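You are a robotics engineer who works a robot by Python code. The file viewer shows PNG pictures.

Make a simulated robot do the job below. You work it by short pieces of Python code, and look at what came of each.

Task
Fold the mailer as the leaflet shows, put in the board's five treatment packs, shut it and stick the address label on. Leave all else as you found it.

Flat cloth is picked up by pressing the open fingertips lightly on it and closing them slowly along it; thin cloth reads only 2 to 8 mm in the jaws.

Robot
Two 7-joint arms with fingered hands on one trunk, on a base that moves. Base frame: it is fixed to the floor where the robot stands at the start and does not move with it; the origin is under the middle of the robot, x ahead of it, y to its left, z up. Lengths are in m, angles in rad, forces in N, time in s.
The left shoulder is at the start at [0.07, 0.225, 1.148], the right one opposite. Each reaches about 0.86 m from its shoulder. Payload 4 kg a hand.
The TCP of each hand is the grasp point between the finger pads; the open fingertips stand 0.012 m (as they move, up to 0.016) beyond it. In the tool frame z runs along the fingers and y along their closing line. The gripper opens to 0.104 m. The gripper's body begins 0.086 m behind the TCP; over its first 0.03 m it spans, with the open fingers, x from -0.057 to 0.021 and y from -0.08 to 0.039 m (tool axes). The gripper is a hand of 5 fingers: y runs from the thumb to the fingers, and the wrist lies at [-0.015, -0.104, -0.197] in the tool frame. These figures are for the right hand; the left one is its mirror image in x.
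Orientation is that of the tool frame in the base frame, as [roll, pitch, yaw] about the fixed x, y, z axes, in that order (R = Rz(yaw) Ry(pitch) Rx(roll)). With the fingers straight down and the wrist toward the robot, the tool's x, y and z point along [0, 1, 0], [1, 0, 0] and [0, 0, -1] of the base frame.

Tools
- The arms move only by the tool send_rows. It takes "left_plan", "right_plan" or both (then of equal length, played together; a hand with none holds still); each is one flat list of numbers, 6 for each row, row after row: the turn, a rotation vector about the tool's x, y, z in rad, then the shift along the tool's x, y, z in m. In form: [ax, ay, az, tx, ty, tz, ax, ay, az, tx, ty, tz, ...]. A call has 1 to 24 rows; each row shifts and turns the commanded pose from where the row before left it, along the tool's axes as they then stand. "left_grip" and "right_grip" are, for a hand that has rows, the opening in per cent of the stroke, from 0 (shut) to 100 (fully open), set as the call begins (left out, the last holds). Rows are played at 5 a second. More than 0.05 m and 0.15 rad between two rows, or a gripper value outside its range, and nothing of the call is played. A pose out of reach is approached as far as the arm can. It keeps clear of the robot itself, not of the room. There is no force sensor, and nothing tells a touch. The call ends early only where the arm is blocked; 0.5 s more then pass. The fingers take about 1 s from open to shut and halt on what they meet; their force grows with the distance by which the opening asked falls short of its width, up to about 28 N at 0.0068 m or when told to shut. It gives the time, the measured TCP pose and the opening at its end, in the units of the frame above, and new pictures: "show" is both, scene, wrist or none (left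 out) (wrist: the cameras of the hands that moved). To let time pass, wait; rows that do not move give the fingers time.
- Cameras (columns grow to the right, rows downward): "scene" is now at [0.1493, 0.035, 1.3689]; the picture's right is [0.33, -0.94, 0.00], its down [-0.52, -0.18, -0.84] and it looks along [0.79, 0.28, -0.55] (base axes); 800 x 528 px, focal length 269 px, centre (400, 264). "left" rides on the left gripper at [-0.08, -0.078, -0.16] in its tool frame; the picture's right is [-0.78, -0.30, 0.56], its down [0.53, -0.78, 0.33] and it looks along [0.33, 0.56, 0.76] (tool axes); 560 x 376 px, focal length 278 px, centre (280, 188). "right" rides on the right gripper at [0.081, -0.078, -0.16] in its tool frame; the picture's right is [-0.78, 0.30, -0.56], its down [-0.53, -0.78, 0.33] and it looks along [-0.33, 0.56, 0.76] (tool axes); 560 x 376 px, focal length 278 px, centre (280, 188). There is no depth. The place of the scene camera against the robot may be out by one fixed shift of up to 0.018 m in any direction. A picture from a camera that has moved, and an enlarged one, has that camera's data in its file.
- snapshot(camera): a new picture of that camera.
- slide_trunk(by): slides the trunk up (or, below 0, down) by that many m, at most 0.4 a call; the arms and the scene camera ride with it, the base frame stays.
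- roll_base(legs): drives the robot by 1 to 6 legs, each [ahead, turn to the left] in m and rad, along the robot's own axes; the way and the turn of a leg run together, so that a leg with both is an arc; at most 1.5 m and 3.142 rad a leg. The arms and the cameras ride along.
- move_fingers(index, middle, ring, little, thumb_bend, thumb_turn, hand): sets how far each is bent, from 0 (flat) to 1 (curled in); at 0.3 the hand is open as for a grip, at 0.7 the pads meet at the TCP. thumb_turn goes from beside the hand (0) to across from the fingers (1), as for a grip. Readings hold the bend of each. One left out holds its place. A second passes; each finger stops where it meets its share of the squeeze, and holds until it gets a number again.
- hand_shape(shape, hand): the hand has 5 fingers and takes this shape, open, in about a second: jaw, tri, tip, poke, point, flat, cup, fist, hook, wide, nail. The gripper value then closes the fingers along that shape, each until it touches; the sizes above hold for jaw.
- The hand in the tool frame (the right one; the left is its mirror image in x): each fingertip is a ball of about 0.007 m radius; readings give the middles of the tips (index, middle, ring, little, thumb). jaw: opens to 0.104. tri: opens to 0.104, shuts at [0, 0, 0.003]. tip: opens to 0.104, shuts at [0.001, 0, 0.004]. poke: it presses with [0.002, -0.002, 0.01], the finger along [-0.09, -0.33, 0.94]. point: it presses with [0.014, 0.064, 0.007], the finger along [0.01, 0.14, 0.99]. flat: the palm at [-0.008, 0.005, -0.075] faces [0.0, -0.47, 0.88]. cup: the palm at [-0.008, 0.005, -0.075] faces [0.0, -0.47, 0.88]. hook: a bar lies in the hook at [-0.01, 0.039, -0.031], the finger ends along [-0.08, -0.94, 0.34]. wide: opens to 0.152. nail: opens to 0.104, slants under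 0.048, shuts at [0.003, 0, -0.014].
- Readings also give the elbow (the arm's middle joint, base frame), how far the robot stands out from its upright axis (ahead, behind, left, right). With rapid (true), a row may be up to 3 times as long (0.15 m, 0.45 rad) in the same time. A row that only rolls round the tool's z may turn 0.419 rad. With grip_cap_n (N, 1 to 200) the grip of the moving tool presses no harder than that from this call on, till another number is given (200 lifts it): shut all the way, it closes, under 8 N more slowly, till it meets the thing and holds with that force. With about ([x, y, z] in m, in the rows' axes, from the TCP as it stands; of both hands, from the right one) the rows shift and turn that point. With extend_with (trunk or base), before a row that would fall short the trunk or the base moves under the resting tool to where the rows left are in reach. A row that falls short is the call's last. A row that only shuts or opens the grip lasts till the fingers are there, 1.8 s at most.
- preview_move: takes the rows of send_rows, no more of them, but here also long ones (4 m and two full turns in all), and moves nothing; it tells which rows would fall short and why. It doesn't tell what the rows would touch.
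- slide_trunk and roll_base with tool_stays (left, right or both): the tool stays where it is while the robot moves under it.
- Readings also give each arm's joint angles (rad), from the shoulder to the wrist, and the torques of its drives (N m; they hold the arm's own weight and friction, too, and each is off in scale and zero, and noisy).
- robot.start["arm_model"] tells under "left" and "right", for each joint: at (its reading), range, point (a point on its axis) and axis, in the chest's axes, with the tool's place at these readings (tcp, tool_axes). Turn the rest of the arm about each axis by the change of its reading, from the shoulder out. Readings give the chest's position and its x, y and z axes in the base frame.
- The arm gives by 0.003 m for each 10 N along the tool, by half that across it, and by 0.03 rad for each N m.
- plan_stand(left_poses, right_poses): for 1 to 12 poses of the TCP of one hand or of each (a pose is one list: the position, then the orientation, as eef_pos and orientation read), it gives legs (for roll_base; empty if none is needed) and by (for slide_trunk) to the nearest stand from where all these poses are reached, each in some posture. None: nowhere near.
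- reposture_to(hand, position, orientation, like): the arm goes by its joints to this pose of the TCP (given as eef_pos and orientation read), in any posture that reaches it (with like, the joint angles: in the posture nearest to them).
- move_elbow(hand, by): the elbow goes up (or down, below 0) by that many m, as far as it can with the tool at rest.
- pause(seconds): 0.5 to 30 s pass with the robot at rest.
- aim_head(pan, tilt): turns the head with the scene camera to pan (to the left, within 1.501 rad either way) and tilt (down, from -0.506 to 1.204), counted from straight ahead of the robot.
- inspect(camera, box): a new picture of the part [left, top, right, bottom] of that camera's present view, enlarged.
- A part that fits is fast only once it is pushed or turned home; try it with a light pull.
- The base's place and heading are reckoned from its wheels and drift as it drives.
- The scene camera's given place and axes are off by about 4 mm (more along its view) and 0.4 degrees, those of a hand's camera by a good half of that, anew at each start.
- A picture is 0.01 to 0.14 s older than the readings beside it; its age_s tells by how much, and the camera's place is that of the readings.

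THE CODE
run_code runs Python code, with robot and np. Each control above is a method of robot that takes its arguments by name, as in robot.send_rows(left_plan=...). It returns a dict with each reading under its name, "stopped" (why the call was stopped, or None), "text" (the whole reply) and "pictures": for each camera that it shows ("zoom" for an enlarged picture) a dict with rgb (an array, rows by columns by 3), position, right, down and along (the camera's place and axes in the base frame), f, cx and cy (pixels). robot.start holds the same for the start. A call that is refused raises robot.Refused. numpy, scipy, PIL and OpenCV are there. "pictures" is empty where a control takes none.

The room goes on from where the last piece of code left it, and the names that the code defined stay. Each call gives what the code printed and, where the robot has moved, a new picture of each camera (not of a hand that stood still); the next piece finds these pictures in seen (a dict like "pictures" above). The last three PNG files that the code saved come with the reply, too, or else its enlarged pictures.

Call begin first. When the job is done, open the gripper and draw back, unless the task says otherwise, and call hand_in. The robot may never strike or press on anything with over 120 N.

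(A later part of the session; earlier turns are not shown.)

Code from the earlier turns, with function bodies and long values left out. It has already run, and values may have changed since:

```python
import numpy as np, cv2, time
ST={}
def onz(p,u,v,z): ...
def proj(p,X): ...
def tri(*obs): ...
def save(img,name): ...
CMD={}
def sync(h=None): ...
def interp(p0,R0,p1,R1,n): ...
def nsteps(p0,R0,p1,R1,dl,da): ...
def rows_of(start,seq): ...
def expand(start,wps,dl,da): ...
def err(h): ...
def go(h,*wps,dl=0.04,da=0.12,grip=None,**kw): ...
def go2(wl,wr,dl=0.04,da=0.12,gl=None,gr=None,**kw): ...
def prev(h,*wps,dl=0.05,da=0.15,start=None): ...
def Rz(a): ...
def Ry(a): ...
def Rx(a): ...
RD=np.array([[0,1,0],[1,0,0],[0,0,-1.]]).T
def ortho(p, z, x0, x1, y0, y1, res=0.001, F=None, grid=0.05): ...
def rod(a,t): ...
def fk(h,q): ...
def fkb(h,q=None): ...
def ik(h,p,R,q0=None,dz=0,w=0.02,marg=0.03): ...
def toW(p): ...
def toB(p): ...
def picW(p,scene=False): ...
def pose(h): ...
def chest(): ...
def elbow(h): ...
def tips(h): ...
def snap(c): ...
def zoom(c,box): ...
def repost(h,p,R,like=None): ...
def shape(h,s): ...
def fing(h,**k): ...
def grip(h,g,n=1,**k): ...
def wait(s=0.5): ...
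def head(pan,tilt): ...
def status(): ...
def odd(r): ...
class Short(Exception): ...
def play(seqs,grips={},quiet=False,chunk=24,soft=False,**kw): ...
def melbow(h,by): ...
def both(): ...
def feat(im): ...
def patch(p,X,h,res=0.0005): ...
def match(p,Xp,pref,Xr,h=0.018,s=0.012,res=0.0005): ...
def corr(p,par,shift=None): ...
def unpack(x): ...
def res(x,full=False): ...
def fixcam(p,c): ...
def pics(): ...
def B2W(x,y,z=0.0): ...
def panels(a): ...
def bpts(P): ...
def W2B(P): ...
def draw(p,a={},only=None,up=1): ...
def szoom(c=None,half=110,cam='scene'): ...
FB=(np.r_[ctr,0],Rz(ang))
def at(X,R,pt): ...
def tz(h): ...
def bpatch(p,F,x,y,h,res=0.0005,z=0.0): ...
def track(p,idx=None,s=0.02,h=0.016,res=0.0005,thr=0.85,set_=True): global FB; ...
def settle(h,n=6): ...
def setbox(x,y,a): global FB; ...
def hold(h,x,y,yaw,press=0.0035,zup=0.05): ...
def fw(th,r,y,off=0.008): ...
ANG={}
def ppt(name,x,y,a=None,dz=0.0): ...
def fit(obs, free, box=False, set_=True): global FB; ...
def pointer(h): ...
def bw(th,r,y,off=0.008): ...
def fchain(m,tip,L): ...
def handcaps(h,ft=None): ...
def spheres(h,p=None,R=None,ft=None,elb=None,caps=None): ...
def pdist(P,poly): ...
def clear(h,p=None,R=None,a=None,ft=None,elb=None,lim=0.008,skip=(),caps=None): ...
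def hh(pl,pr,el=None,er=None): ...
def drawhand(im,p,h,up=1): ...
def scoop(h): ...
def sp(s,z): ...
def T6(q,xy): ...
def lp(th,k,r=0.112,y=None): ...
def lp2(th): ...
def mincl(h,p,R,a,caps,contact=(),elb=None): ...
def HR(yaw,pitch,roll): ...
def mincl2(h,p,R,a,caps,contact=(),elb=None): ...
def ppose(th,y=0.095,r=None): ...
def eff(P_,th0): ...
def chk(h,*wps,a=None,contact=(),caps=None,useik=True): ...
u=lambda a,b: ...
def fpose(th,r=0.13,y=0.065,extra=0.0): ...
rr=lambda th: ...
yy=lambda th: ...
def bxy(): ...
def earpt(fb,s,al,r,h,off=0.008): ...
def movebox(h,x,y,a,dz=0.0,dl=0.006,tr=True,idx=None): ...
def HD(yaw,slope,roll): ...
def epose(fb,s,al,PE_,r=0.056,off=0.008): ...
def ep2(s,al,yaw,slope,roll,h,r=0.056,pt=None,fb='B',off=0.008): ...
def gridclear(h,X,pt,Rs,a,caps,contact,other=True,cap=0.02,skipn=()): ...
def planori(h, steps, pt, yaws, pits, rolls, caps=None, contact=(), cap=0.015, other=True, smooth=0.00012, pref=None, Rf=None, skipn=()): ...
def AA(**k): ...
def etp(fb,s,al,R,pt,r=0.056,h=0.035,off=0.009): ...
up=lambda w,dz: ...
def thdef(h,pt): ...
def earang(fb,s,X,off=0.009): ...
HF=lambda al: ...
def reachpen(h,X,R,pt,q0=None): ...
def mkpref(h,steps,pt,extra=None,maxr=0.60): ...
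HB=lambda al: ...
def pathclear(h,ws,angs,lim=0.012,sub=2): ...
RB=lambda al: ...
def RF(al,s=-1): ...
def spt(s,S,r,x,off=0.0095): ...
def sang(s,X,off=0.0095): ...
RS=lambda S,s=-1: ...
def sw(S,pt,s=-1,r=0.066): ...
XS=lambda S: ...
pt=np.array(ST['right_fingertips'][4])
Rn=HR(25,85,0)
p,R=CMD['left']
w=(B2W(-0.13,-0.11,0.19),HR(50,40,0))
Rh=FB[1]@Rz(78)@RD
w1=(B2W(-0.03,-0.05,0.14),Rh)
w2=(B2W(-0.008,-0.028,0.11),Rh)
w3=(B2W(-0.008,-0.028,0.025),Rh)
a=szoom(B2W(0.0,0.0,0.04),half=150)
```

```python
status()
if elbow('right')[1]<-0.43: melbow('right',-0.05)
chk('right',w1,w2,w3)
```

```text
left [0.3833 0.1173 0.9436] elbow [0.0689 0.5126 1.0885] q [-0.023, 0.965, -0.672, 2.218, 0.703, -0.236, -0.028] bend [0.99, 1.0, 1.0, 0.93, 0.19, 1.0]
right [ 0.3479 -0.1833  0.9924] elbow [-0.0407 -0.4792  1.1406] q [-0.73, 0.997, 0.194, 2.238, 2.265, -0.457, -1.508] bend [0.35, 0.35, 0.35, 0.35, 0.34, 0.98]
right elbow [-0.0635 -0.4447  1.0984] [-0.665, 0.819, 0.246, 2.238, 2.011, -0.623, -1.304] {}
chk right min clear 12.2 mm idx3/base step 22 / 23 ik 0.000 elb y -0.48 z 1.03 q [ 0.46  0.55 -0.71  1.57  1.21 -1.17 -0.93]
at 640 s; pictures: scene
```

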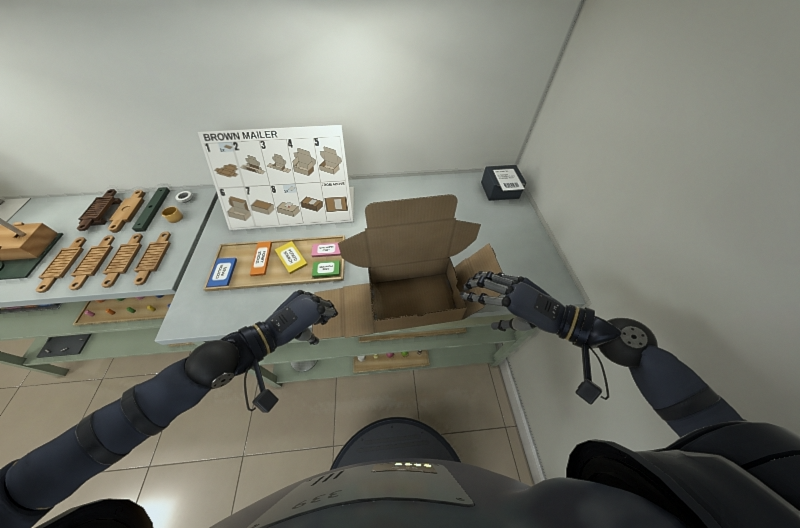

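```python
melbow('right',-0.05)
go('right',w1,dl=0.03);go('right',w2);hold('right',-0.008,-0.028,78,press=0.0095,zup=0.03)
pt=np.array(ST['left_fingertips'][4]);PL=pt.copy()
XS=lambda S:np.interp(S,[-8,16,28,40,60,90],[-0.068,-0.068,-0.060,-0.056,-0.054,-0.05])
RS=lambda S,s=1:HR(-s*45,np.interp(S,[0,18,30,66,90],[85,90,97,98,92]),-s*np.interp(S,[0,40,90],[0,0,10]))
SS=(-9,0,16,28,45,60,75,90)
Wp=[sw(S,pt,1) for S in SS];print(B2W(-0.076,0.18,0))
pathclear('left',Wp,[AA(Sl=max(S,0)) for S in SS],lim=0.014,sub=1)
w1=at(B2W(-0.13,0.2,0.06),HR(-50,65,0),pt);w2=at(B2W(-0.115,0.183,-0.022),RS(0),pt);w3=at(B2W(-0.095,0.183,-0.021),RS(0),pt)
chk('left',w1,w2,w3);print(prev('left',w1,w2,w3,*Wp)['text'][-400:])
```

```text
right elbow [-0.0722 -0.3854  1.0448] [-0.572, 0.574, 0.328, 2.239, 1.801, -0.874, -1.175] {}
right at [ 0.4452 -0.1177  0.9409] err mm [-1.3  2.3 -3.3] rot [-0.001 -0.006  0.008] w 0.0941 elb [ 0.2  -0.4   1.06]
right at [ 0.4675 -0.0954  0.912 ] err mm [ 0.1  1.4 -2.2] rot [-0.    -0.006  0.008] w 0.0941 elb [ 0.21 -0.37  1.05]
right at [ 0.4679 -0.0943  0.8143] err mm [0.5 2.5 6.8] rot [ 0.014 -0.014  0.005] w 0.0927 elb [ 0.19 -0.35  1.02]
tips [-1.5  1.8  3.9 21.8 -0.2]
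[0.3882 0.1072 0.8042]
0 0  {'th1/Sl': 8, 'th2/Sl': 10, 'th1/Il': 10, 'th2/Il': 13} 
1 0  {'th1/Sl': 1, 'th2/Sl': 1, 'th1/Il': 3, 'th2/Il': 4} 
2 0  {'th1/Sl': 6, 'th2/Sl': 2, 'th1/Il': 7, 'th2/Il': 7} 
3 0  {'th1/Sl': 8, 'th2/Sl': 2, 'rng2/Il': 7, 'rng3/Il': 8, 'lit2/Il': 5, 'lit3/Il': 5, 'th1/Il': 8, 'th2/Il': 10} 
4 0  {'th1/Sl': 12, 'th2/Sl': 2, 'mid2/Il': 1, 'mid3/Il': 2, 'rng1/Il': -1, 'rng2/Il': -5, 'rng3/Il': 4, 'lit1/Il': -1, 'lit2/Il': -1, 'lit3/Il': 8, 'th1/Il': 13, 'th2/Il': 12} 
5 0  {'th2/Sl': 2, 'idx1/Il': 10, 'idx2/Il': 10, 'idx3/Il': 13, 'mid1/Il': -5, 'mid2/Il': -4, 'mid3/Il': 8, 'rng1/Il': 7, 'rng2/Il': 8, 'th2/Il': 13} 
6 0  {'th2/Sl': 2, 'idx1/Il': 11, 'idx2/Il': 12, 'mid1/Il': 12, 'mid2/Il': 13, 'th2/Il': 13} 
7 0  {'th2/EFl': 4, 'th2/Sl': 1, 'th2/Il': 13} 
chk left min clear 20.3 mm th2/Sl step 14 / 15 ik 0.000 elb y 0.39 z 0.99 q [-0.03  0.49 -0.9   1.22  0.36  1.28  0.01]
every row is in reach
left fingertips at the last pose, as now bent (base frame): [[0.55, 0.449, 0.933], [0.557, 0.463, 0.931], [0.556, 0.478, 0.928], [0.557, 0.491, 0.929], [0.607, 0.436, 0.869]]
at 646 s; pictures: scene, right
```

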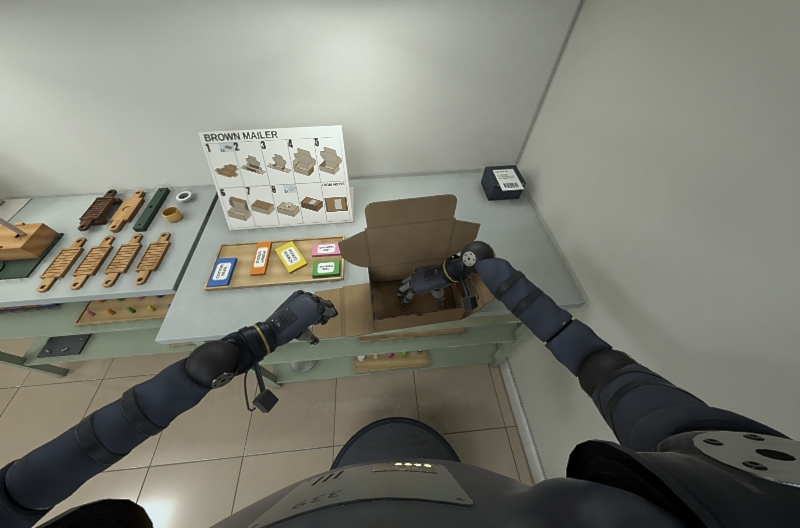

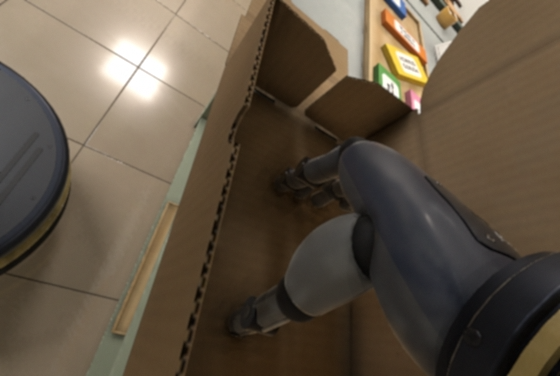

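```python
RS=lambda S,s=1:HR(-s*27,np.interp(S,[0,18,30,66,90],[85,90,97,98,92]),-s*np.interp(S,[0,40,90],[0,0,15]))
XS=lambda S:np.interp(S,[-8,16,28,40,60,90],[-0.066,-0.066,-0.062,-0.059,-0.057,-0.052])
Wp=[sw(S,pt,1) for S in SS]
pathclear('left',Wp,[AA(Sl=max(S,0)) for S in SS],lim=0.012,sub=1)
w1=at(B2W(-0.13,0.2,0.06),HR(-45,65,0),pt);w2=at(B2W(-0.115,0.183,-0.022),RS(0),pt);w3=at(B2W(-0.095,0.183,-0.021),RS(0),pt)
print(prev('left',w1,w2,w3,*Wp)['text'][-300:])
if chk('left',w1,w2,w3)>0.008:
    go('left',w1,w2,dl=0.03,da=0.1,quiet=True);go('left',w3,dl=0.01);status()
    a=szoom(B2W(-0.07,0.18,0.0),half=50);save(drawhand(draw(a,ANG,up=1.5),a,'left',1.5),'a.png')
```

```text
0 0  {'th1/Sl': 9, 'th2/Sl': 11} 
1 0  {'th1/Sl': 2, 'th2/Sl': 1, 'th1/Il': 6, 'th2/Il': 7} 
2 0  {'th1/Sl': 5, 'th2/Sl': 2, 'th1/Il': 9, 'th2/Il': 9} 
3 0  {'th1/Sl': 6, 'th2/Sl': 2, 'th1/Il': 10, 'th2/Il': 11} 
4 0  {'th1/Sl': 8, 'th2/Sl': 2, 'rng2/Il': 12, 'th1/Il': 12} 
5 0  {'th1/Sl': 11, 'th2/Sl': 2, 'mid1/Il': 9, 'mid2/Il': 9, 'rng1/Il': 8, 'rng2/Il': 9} 
6 0  {'th2/Sl': 2, 'mid1/Il': 9, 'mid2/Il': 10} 
7 0  {'th2/EFl': 4, 'th2/Sl': 1} 
every row is in reach
left fingertips at the last pose, as now bent (base frame): [[0.547, 0.435, 0.933], [0.55, 0.45, 0.931], [0.546, 0.465, 0.928], [0.544, 0.477, 0.929], [0.605, 0.435, 0.869]]
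chk left min clear 20.3 mm th2/Sl step 14 / 15 ik 0.000 elb y 0.35 z 0.97 q [-0.18  0.34 -0.74  1.27  0.4   1.25 -0.23]
left at [0.3762 0.1044 0.8528] err mm [-0.4  0.1 -0.2] rot [ 0.001 -0.004  0.   ] w 0.0708 elb [0.01 0.35 0.97]
left [0.3762 0.1044 0.8528] elbow [0.0119 0.3452 0.9707] q [-0.195, 0.323, -0.703, 1.267, 0.367, 1.241, -0.211] bend [1.0, 1.0, 1.0, 1.0, 0.19, 1.0]
right [ 0.4661 -0.0939  0.8139] elbow [ 0.1929 -0.3478  1.0231] q [0.419, 0.51, -0.661, 1.527, 1.171, -1.176, -0.991] bend [0.35, 0.35, 0.35, 0.35, 0.35, 0.99]
at 650 s; pictures: scene, left, a.png
```

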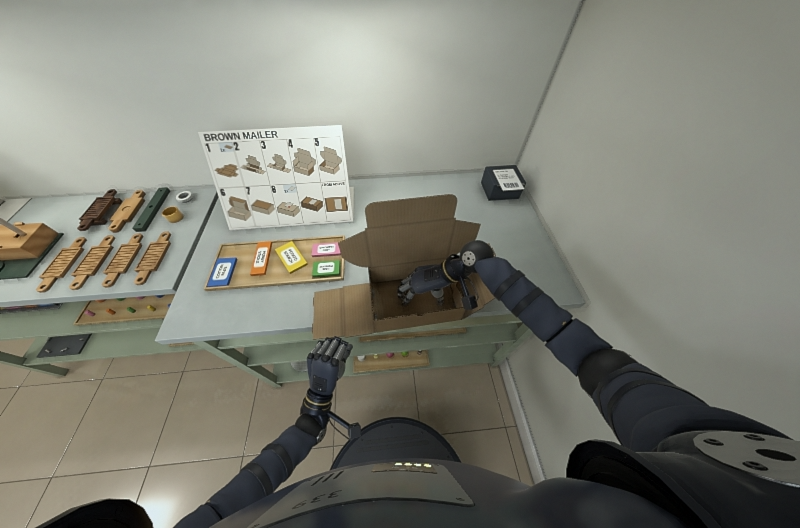

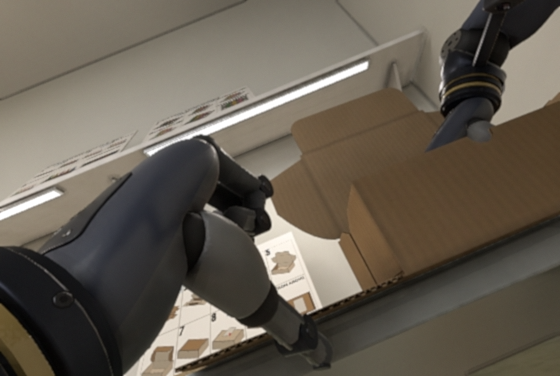

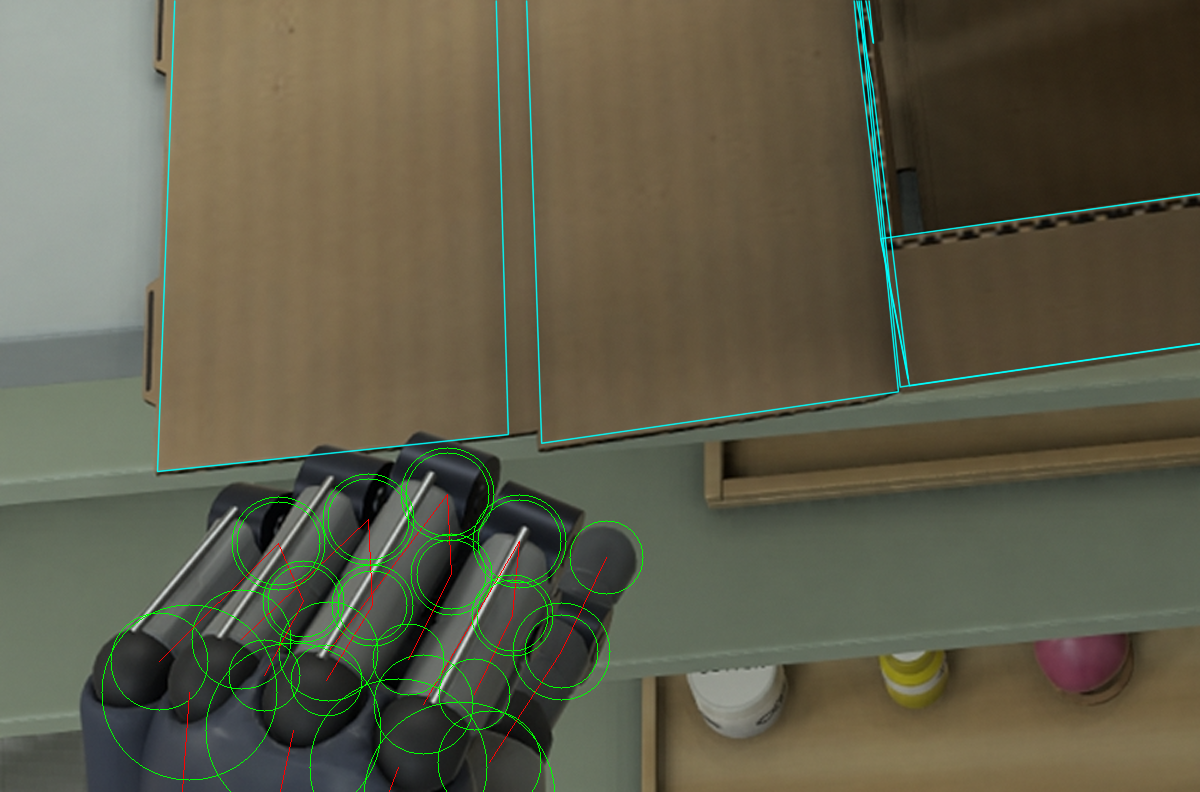

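```python
XS=lambda S:np.interp(S,[-8,60,90],[-0.063,-0.062,-0.056])
go('left',sw(-9,pt,1),dl=0.008,quiet=True)
go('left',*[sw(S,pt,1) for S in (-4,0,4,8,14,20,28)],dl=0.006,quiet=True);print(thdef('left',PL),sang(1,tips('left')[4]))
pt=np.array(ST['left_fingertips'][4])
go('left',*[sw(S,pt,1) for S in (34,40,47,54,60)],dl=0.007);print(thdef('left',PL),sang(1,tips('left')[4]))
a=szoom(B2W(-0.0,0.12,0.05),half=90);save(draw(a,AA(Sl=60),up=1.5),'a.png')
```

```text
[6.4 9.  3.3] S 32.5 r 0.0746 x -0.0578
left at [0.3917 0.0832 0.9157] err mm [ 0.3  0.6 -0.5] rot [ 0.005 -0.003  0.007] w 0.0666 elb [0.05 0.34 0.97]
[9.1 7.9 1.7] S 56.3 r 0.0673 x -0.0613
at 656 s; pictures: scene, left, a.png
```

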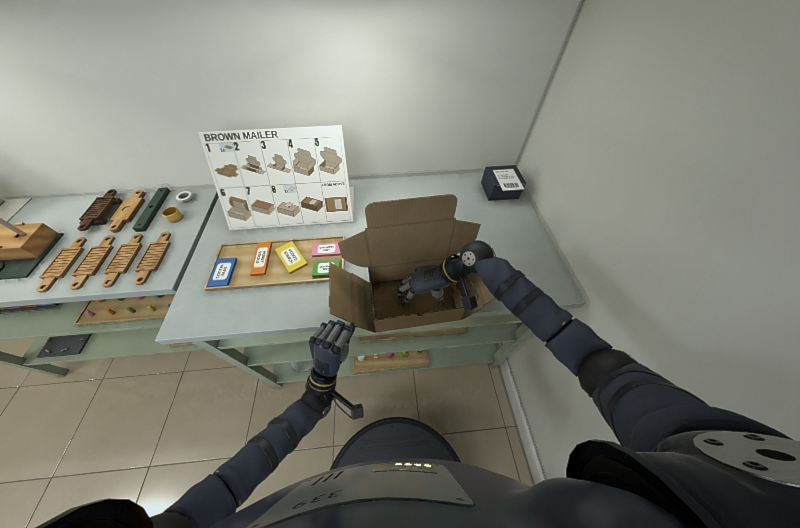

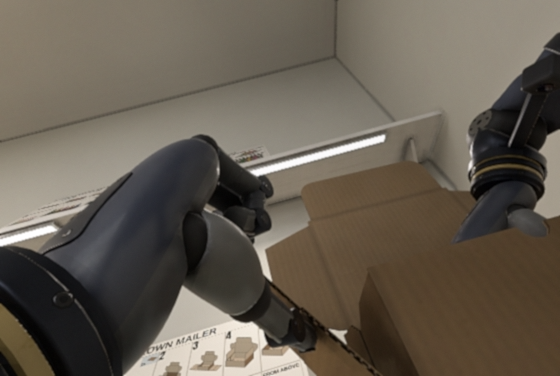

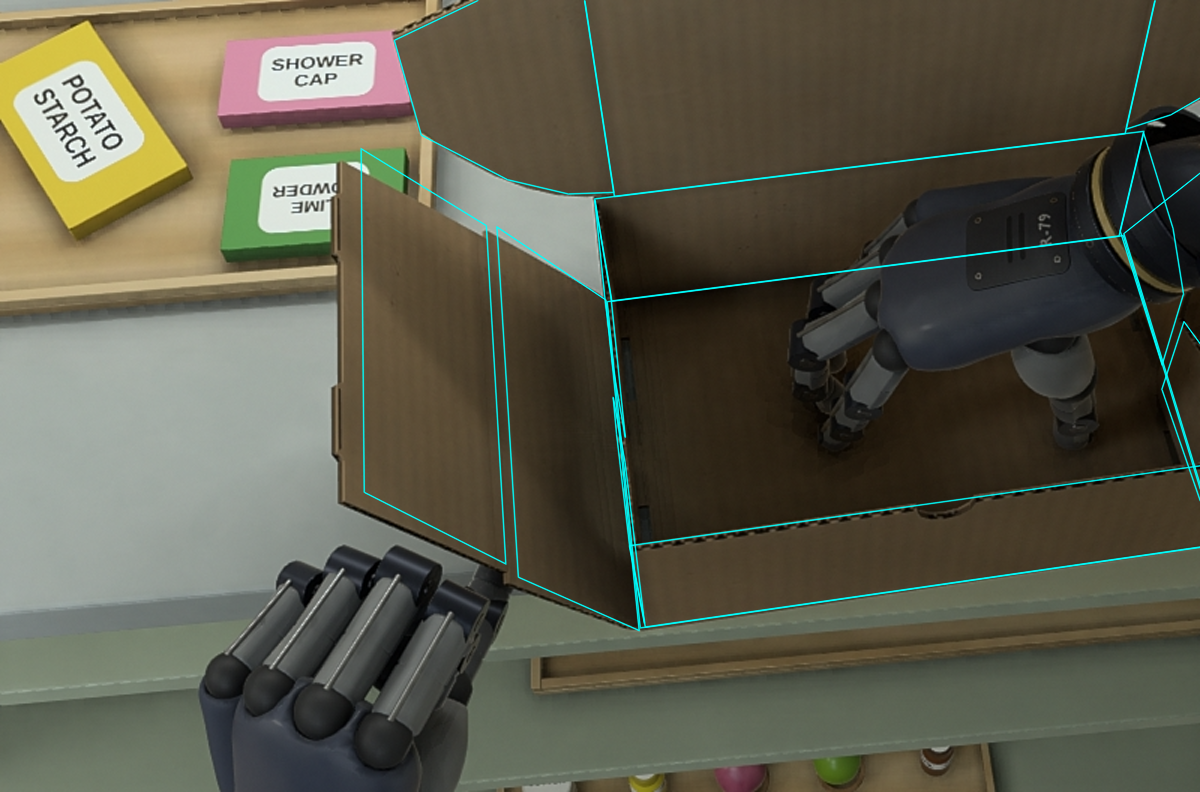

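```python
pt=np.array(ST['left_fingertips'][4])
go('left',*[sw(S,pt,1) for S in (45,32,20,14)],dl=0.012,quiet=True)
p,R=CMD['left'];go('left',(p+FB[1]@np.array([-0.055,0,0]),R),dl=0.02,quiet=True)
ANG['Sl']=29
Rw=HR(-30,95,0)
Xw=ppt('Wl',215,158);print(W2B(Xw))
Xb=W2B(Xw)
w1=at(B2W(-0.11,0.18,0.135),Rw,pt);w2=at(B2W(Xb[0]-0.03,Xb[1],Xb[2]),Rw,pt);w3=at(B2W(Xb[0]-0.008+0.008,Xb[1],Xb[2]),Rw,pt)
print(clear('left',*w3,lim=0.02))
if chk('left',w1,w2)>0.008:
    go('left',w1,w2,dl=0.03,quiet=True);go('left',w3,dl=0.004);print(thdef('left',pt))
    go('left',w2,w1,dl=0.03,quiet=True)
    a=szoom(B2W(0.03,0.10,0.1),half=90);save(draw(a,ANG,up=1.5),'a.png')
```

```text
[0.0713 0.1575 0.1401]
{'th1/Wl': 11, 'th2/Wl': -5, 'cuff/Il': -13, 'wris/Il': -17}
chk left min clear 10.5 mm cuff/Il step 23 / 24 ik 0.000 elb y 0.35 z 0.97 q [ 0.05  0.33 -0.65  1.51  0.42  0.96 -0.16]
left at [0.5285 0.0882 1.0067] err mm [0.6 2.9 0.1] rot [ 0.002 -0.004  0.001] w 0.0702 elb [0.11 0.34 0.97]
[-3.3 -7.8 -2. ]
at 666 s; pictures: scene, left, a.png
```

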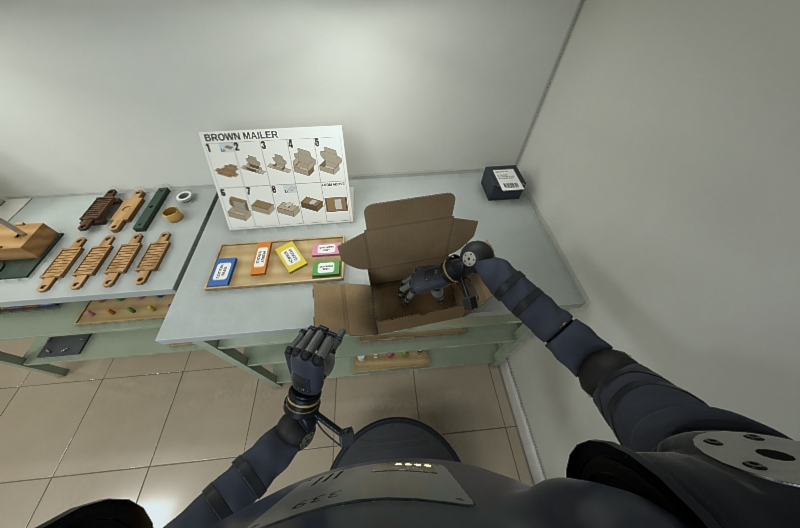

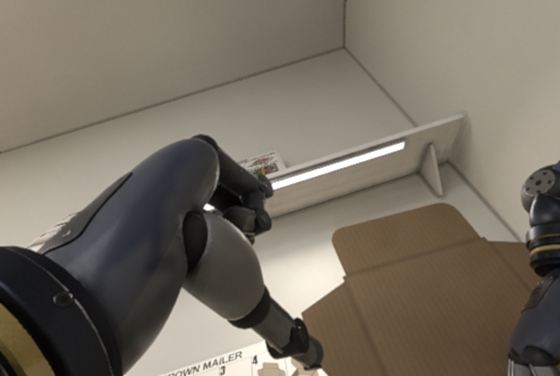

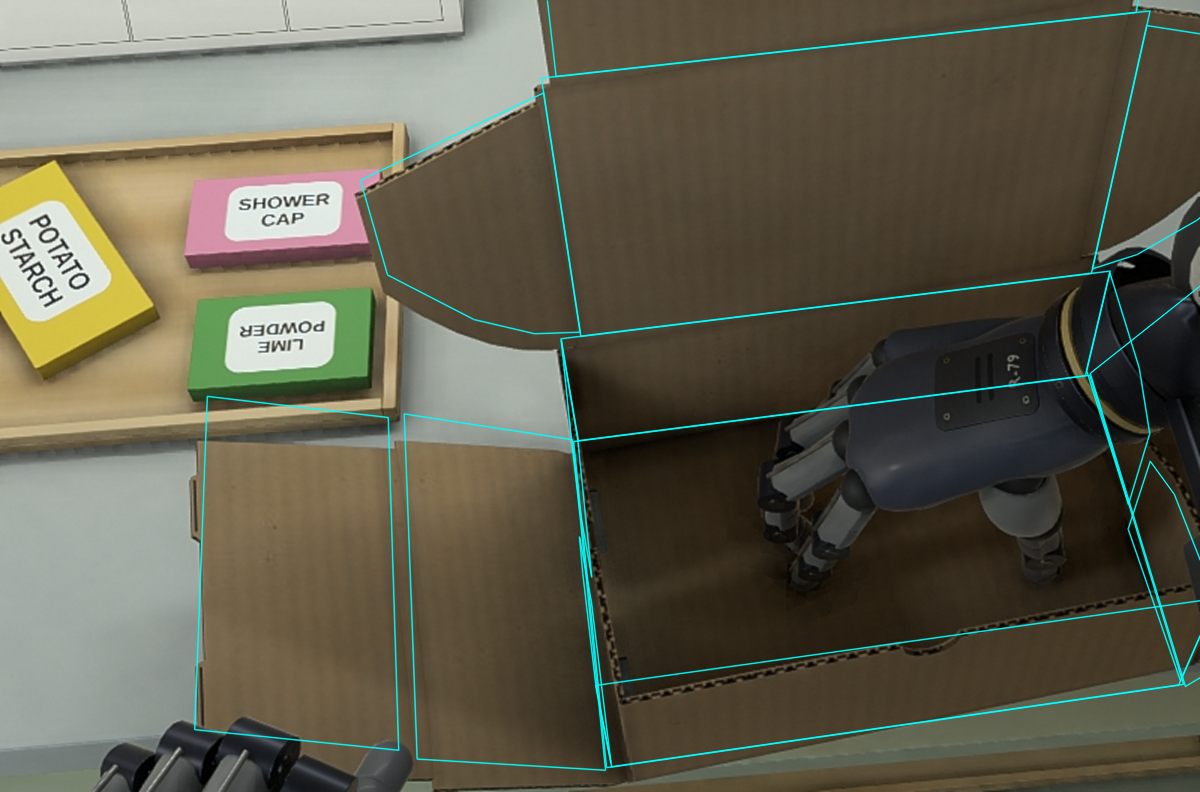

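```python
fit([(a,'F',-151,114,*u(620,698)),(a,'F',-151,0,*u(930,643)),(a,'B',151,114,*u(558,351)),(a,'Il',70,274,*u(198,441)),(a,'Sl',76,193,*u(404,441)),(a,'L',299,106,*u(536,88)),(a,'Wl',269,173,*u(357,195)),(a,'B',151,-106,*u(1095,256)),(a,'base',-75,116,*u(627,780))],['Sl','F','B','Wl'],box=True)
a=szoom(B2W(0.0,0.0,0.06),half=140);save(draw(a,ANG,up=1.5),'a.png')
```

```text
{'Sl': 24.8, 'F': 89.8, 'B': 88.1, 'Wl': 6.8} box [ 0.4741 -0.0719] 6.13 res mm [0.9 1.2 1.3 0.9 1.5 1.5 1.1 4.5 0.4]
at 666 s; pictures: a.png
```

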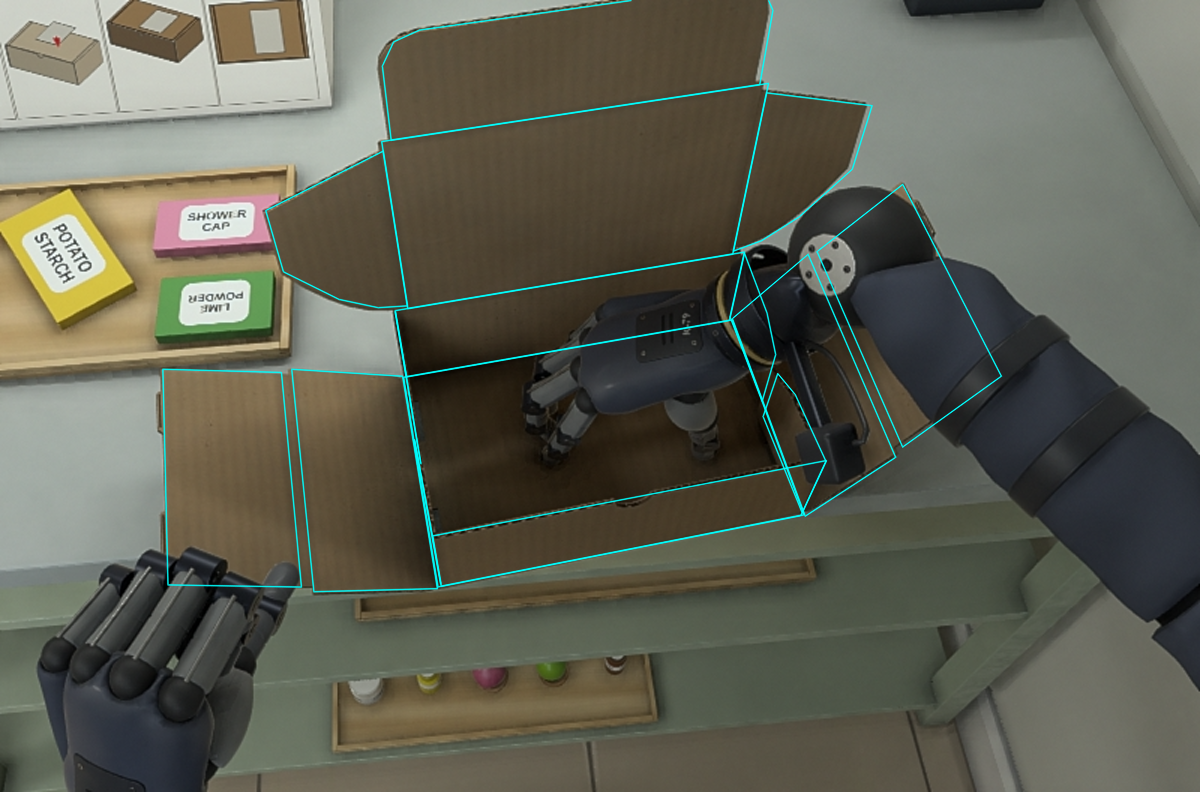

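```python
pt=np.array(ST['left_fingertips'][4])
Xb=W2B(ppt('Wl',235,160));print(Xb)
steps=[(B2W(Xb[0]-0.03,Xb[1],Xb[2]),AA()),(B2W(Xb[0]-0.008+0.009,Xb[1],Xb[2]),AA(Wl=2,B=86.5))]
INFL.update(Wl=0.004,Il=0.006,Sl=0.004)
Wp=planori('left',steps,pt,range(-80,-9,10),range(50,101,10),range(-45,31,15),contact=('Wl',),pref=mkpref('left',steps,pt,maxr=0.6),smooth=0.001,cap=0.02)
pathclear('left',Wp,[s[1] for s in steps],lim=0.02,sub=1)
```

```text
[0.0739 0.1596 0.1601]
[-60.  70.  30.] 20.0  [-0.05  0.28 -0.48  1.9   0.42  0.2  -0.38] [0.06 0.33 0.97]
[-60.  70.  30.] 20.0  [ 0.04  0.29 -0.49  1.81  0.43  0.2  -0.35] [0.09 0.34 0.97]
0 0  {} 
1 0  {'th1/Wl': 17, 'th2/Wl': 0}
at 666 s; pictures: none, as the robot has not moved
```

```python
Rw=Wp[0][1]
w1=at(B2W(-0.06,0.19,0.17),Rw,pt)
if chk('left',w1,Wp[0])>0.012:
    go('left',w1,Wp[0],dl=0.03,quiet=True);go('left',Wp[1],dl=0.005);print(thdef('left',pt))
    a=szoom(B2W(0.03,0.10,0.1),half=90);save(draw(a,ANG,up=1.5),'b.png')
    go('left',Wp[0],w1,dl=0.03,quiet=True)
    a=szoom(B2W(0.03,0.10,0.1),half=90);save(draw(a,ANG,up=1.5),'a.png')
```

```text
chk left min clear 21.8 mm th2/Wl step 16 / 17 ik 0.000 elb y 0.34 z 0.97 q [-0.04  0.3  -0.5   1.9   0.5   0.2  -0.45]
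left at [0.546  0.0685 1.029 ] err mm [0.7 0.7 0.9] rot [ 0.002 -0.001  0.001] w 0.0702 elb [0.09 0.34 0.97]
[0. 0. 0.]
at 671 s; pictures: scene, left, b.png, a.png
```

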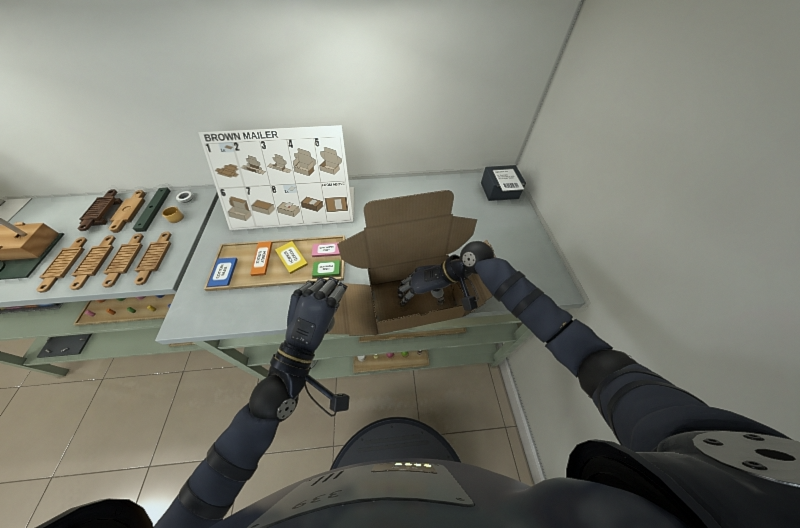

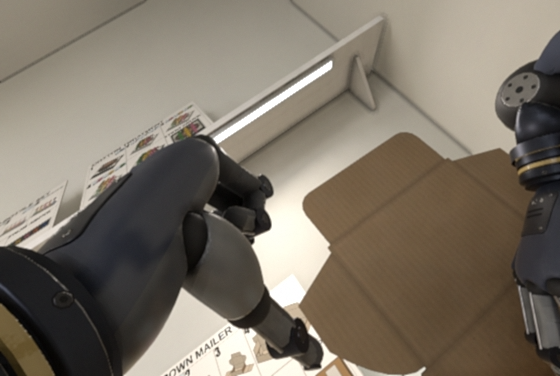

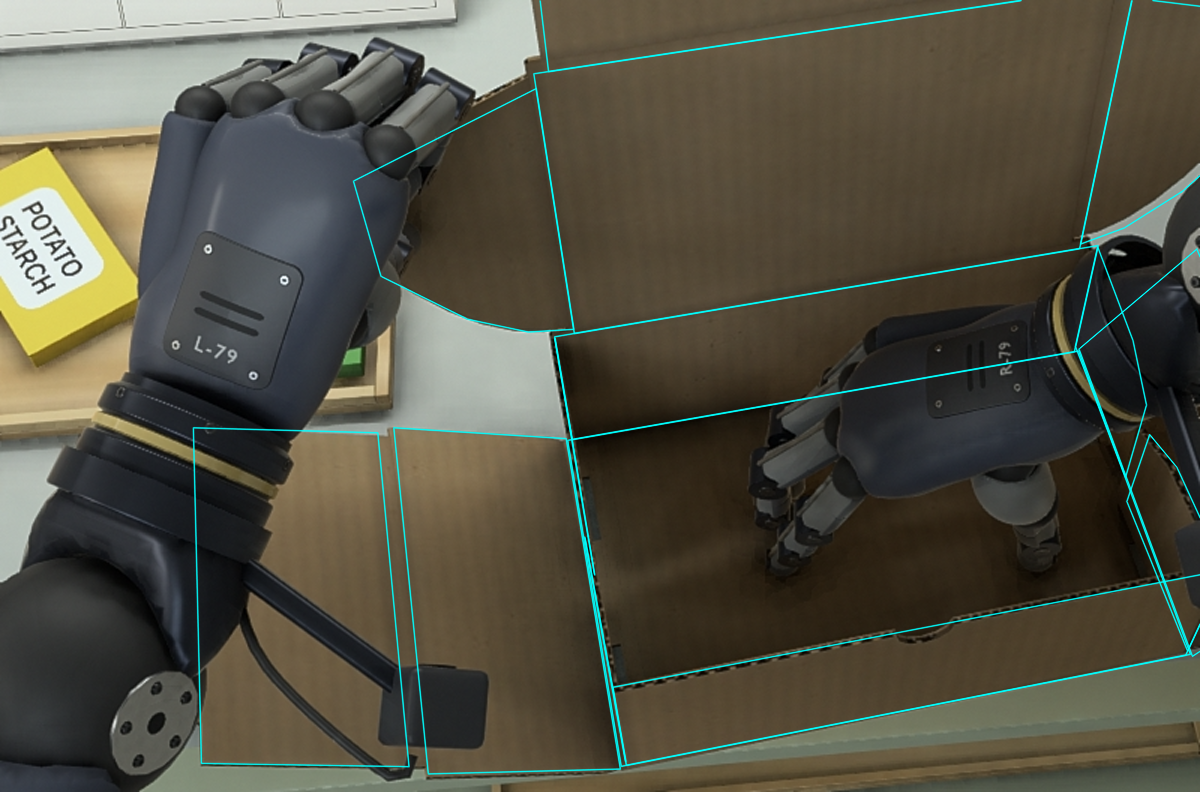

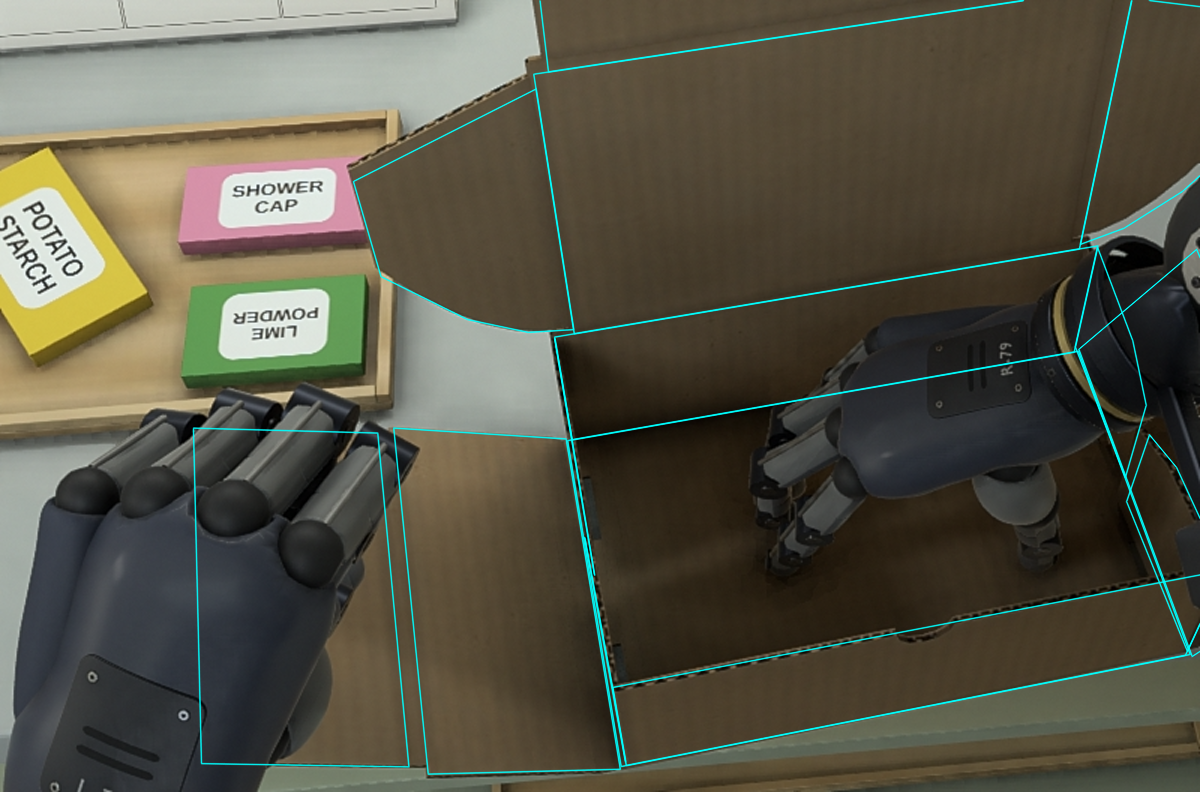

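```python
ANG['B']=86.8;ANG['Wl']=6
pt=np.array(ST['left_fingertips'][4])
w1=at(B2W(-0.13,0.2,0.10),HR(-40,80,0),pt);w2=at(spt(1,12,0.066,-0.11),RS(12),pt);w3=sw(12,pt,1)
if chk('left',w1,w2,w3)>0.004:
    go('left',w1,w2,dl=0.03,quiet=True);go('left',w3,dl=0.012,quiet=True)
    for Ss in ((20,28,36,44,52),(58,63,68),(72,76)):
        pt=np.array(ST['left_fingertips'][4])
        go('left',*[sw(S,pt,1) for S in Ss],dl=0.008,quiet=True);print(thdef('left',PL),sang(1,tips('left')[4]))
    a=szoom(B2W(0.0,0.10,0.08),half=90);save(draw(a,AA(Sl=76),up=1.5),'a.png')
```

```text
chk left min clear 16.8 mm th2/Sl step 20 / 22 ik 0.000 elb y 0.33 z 0.97 q [-0.18  0.28 -0.69  1.29  0.38  1.24 -0.26]
[ 6.7  0.7 -0.5] S 50.7 r 0.0673 x -0.0611
[ 6.6 -0.9 -1.9] S 65.3 r 0.0657 x -0.0607
[ 6.6 -0.9 -1.9] S 75.5 r 0.0674 x -0.0583
at 679 s; pictures: scene, left, a.png
```

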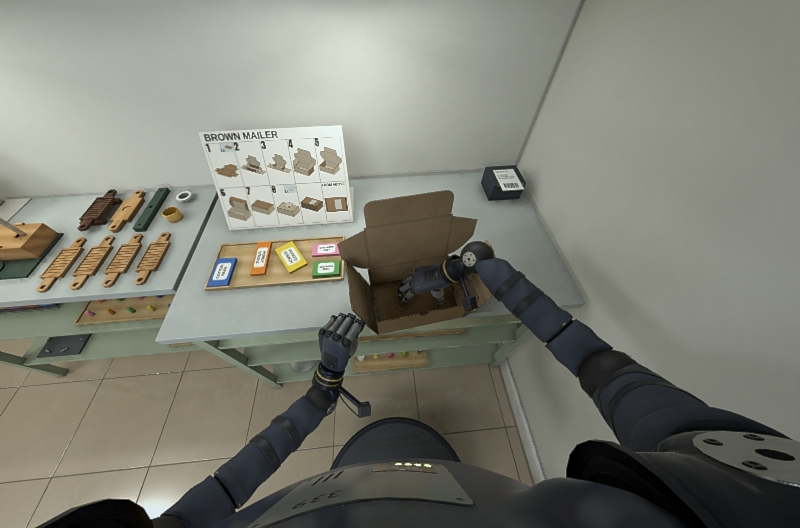

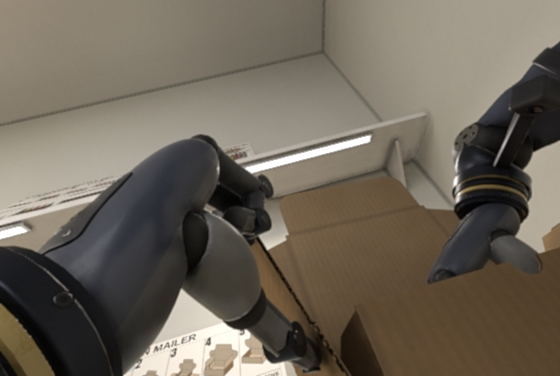

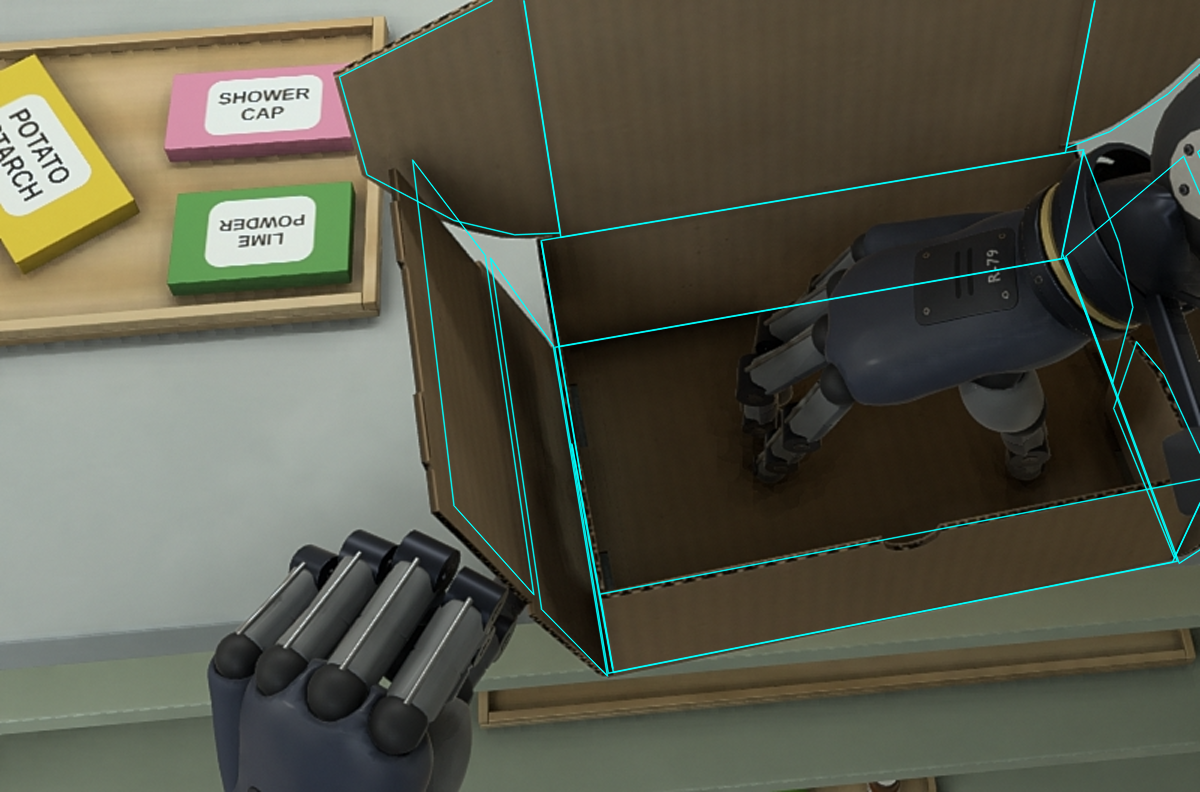

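```python
pt=np.array(ST['left_fingertips'][4])
XS=lambda S:np.interp(S,[-8,60,93],[-0.063,-0.062,-0.056])
go('left',*[sw(S,pt,1) for S in (82,88,93)],dl=0.006,quiet=True);print(thdef('left',PL),sang(1,tips('left')[4]))
a=szoom(B2W(0.0,0.10,0.08),half=90);save(draw(a,AA(Sl=90),up=1.5),'b.png')
go('left',*[sw(S,pt,1) for S in (78,64,52,42)],dl=0.012,quiet=True)
p,R=CMD['left'];go('left',(p+FB[1]@np.array([-0.06,0.0,0]),R),dl=0.02,quiet=True)
ANG['Sl']=56
w=(B2W(-0.08,0.27,0.19),HR(-60,50,0));chk('left',w);go('left',w,dl=0.03)
shape('left','jaw');grip('left',100,n=2,quiet=True);settle('left');print(ST['left_fingertips'])
a=szoom(B2W(0.0,0.10,0.08),half=110);save(draw(a,ANG,up=1.5),'a.png')
```

```text
[ 6.4  0.  -1.7] S 91.2 r 0.0676 x -0.0555
chk left min clear 46.2 mm th2/Sl step 0 / 12 ik 0.000 elb y 0.36 z 0.98 q [-0.17  1.31 -0.64  2.17  0.59  0.41  0.22]
left at [0.3661 0.1874 0.9946] err mm [ 0.4 -0.6  0.4] rot [-0.    -0.003  0.002] w 0.0696 elb [0.05 0.57 1.19]
[[-0.0061, 0.0585, 0.0036], [0.0115, 0.0584, 0.0045], [0.0288, 0.0608, -0.0001], [0.0426, 0.0563, -0.0193], [-0.0002, -0.059, 0.002]]
at 688 s; pictures: scene, left, b.png, a.png
```

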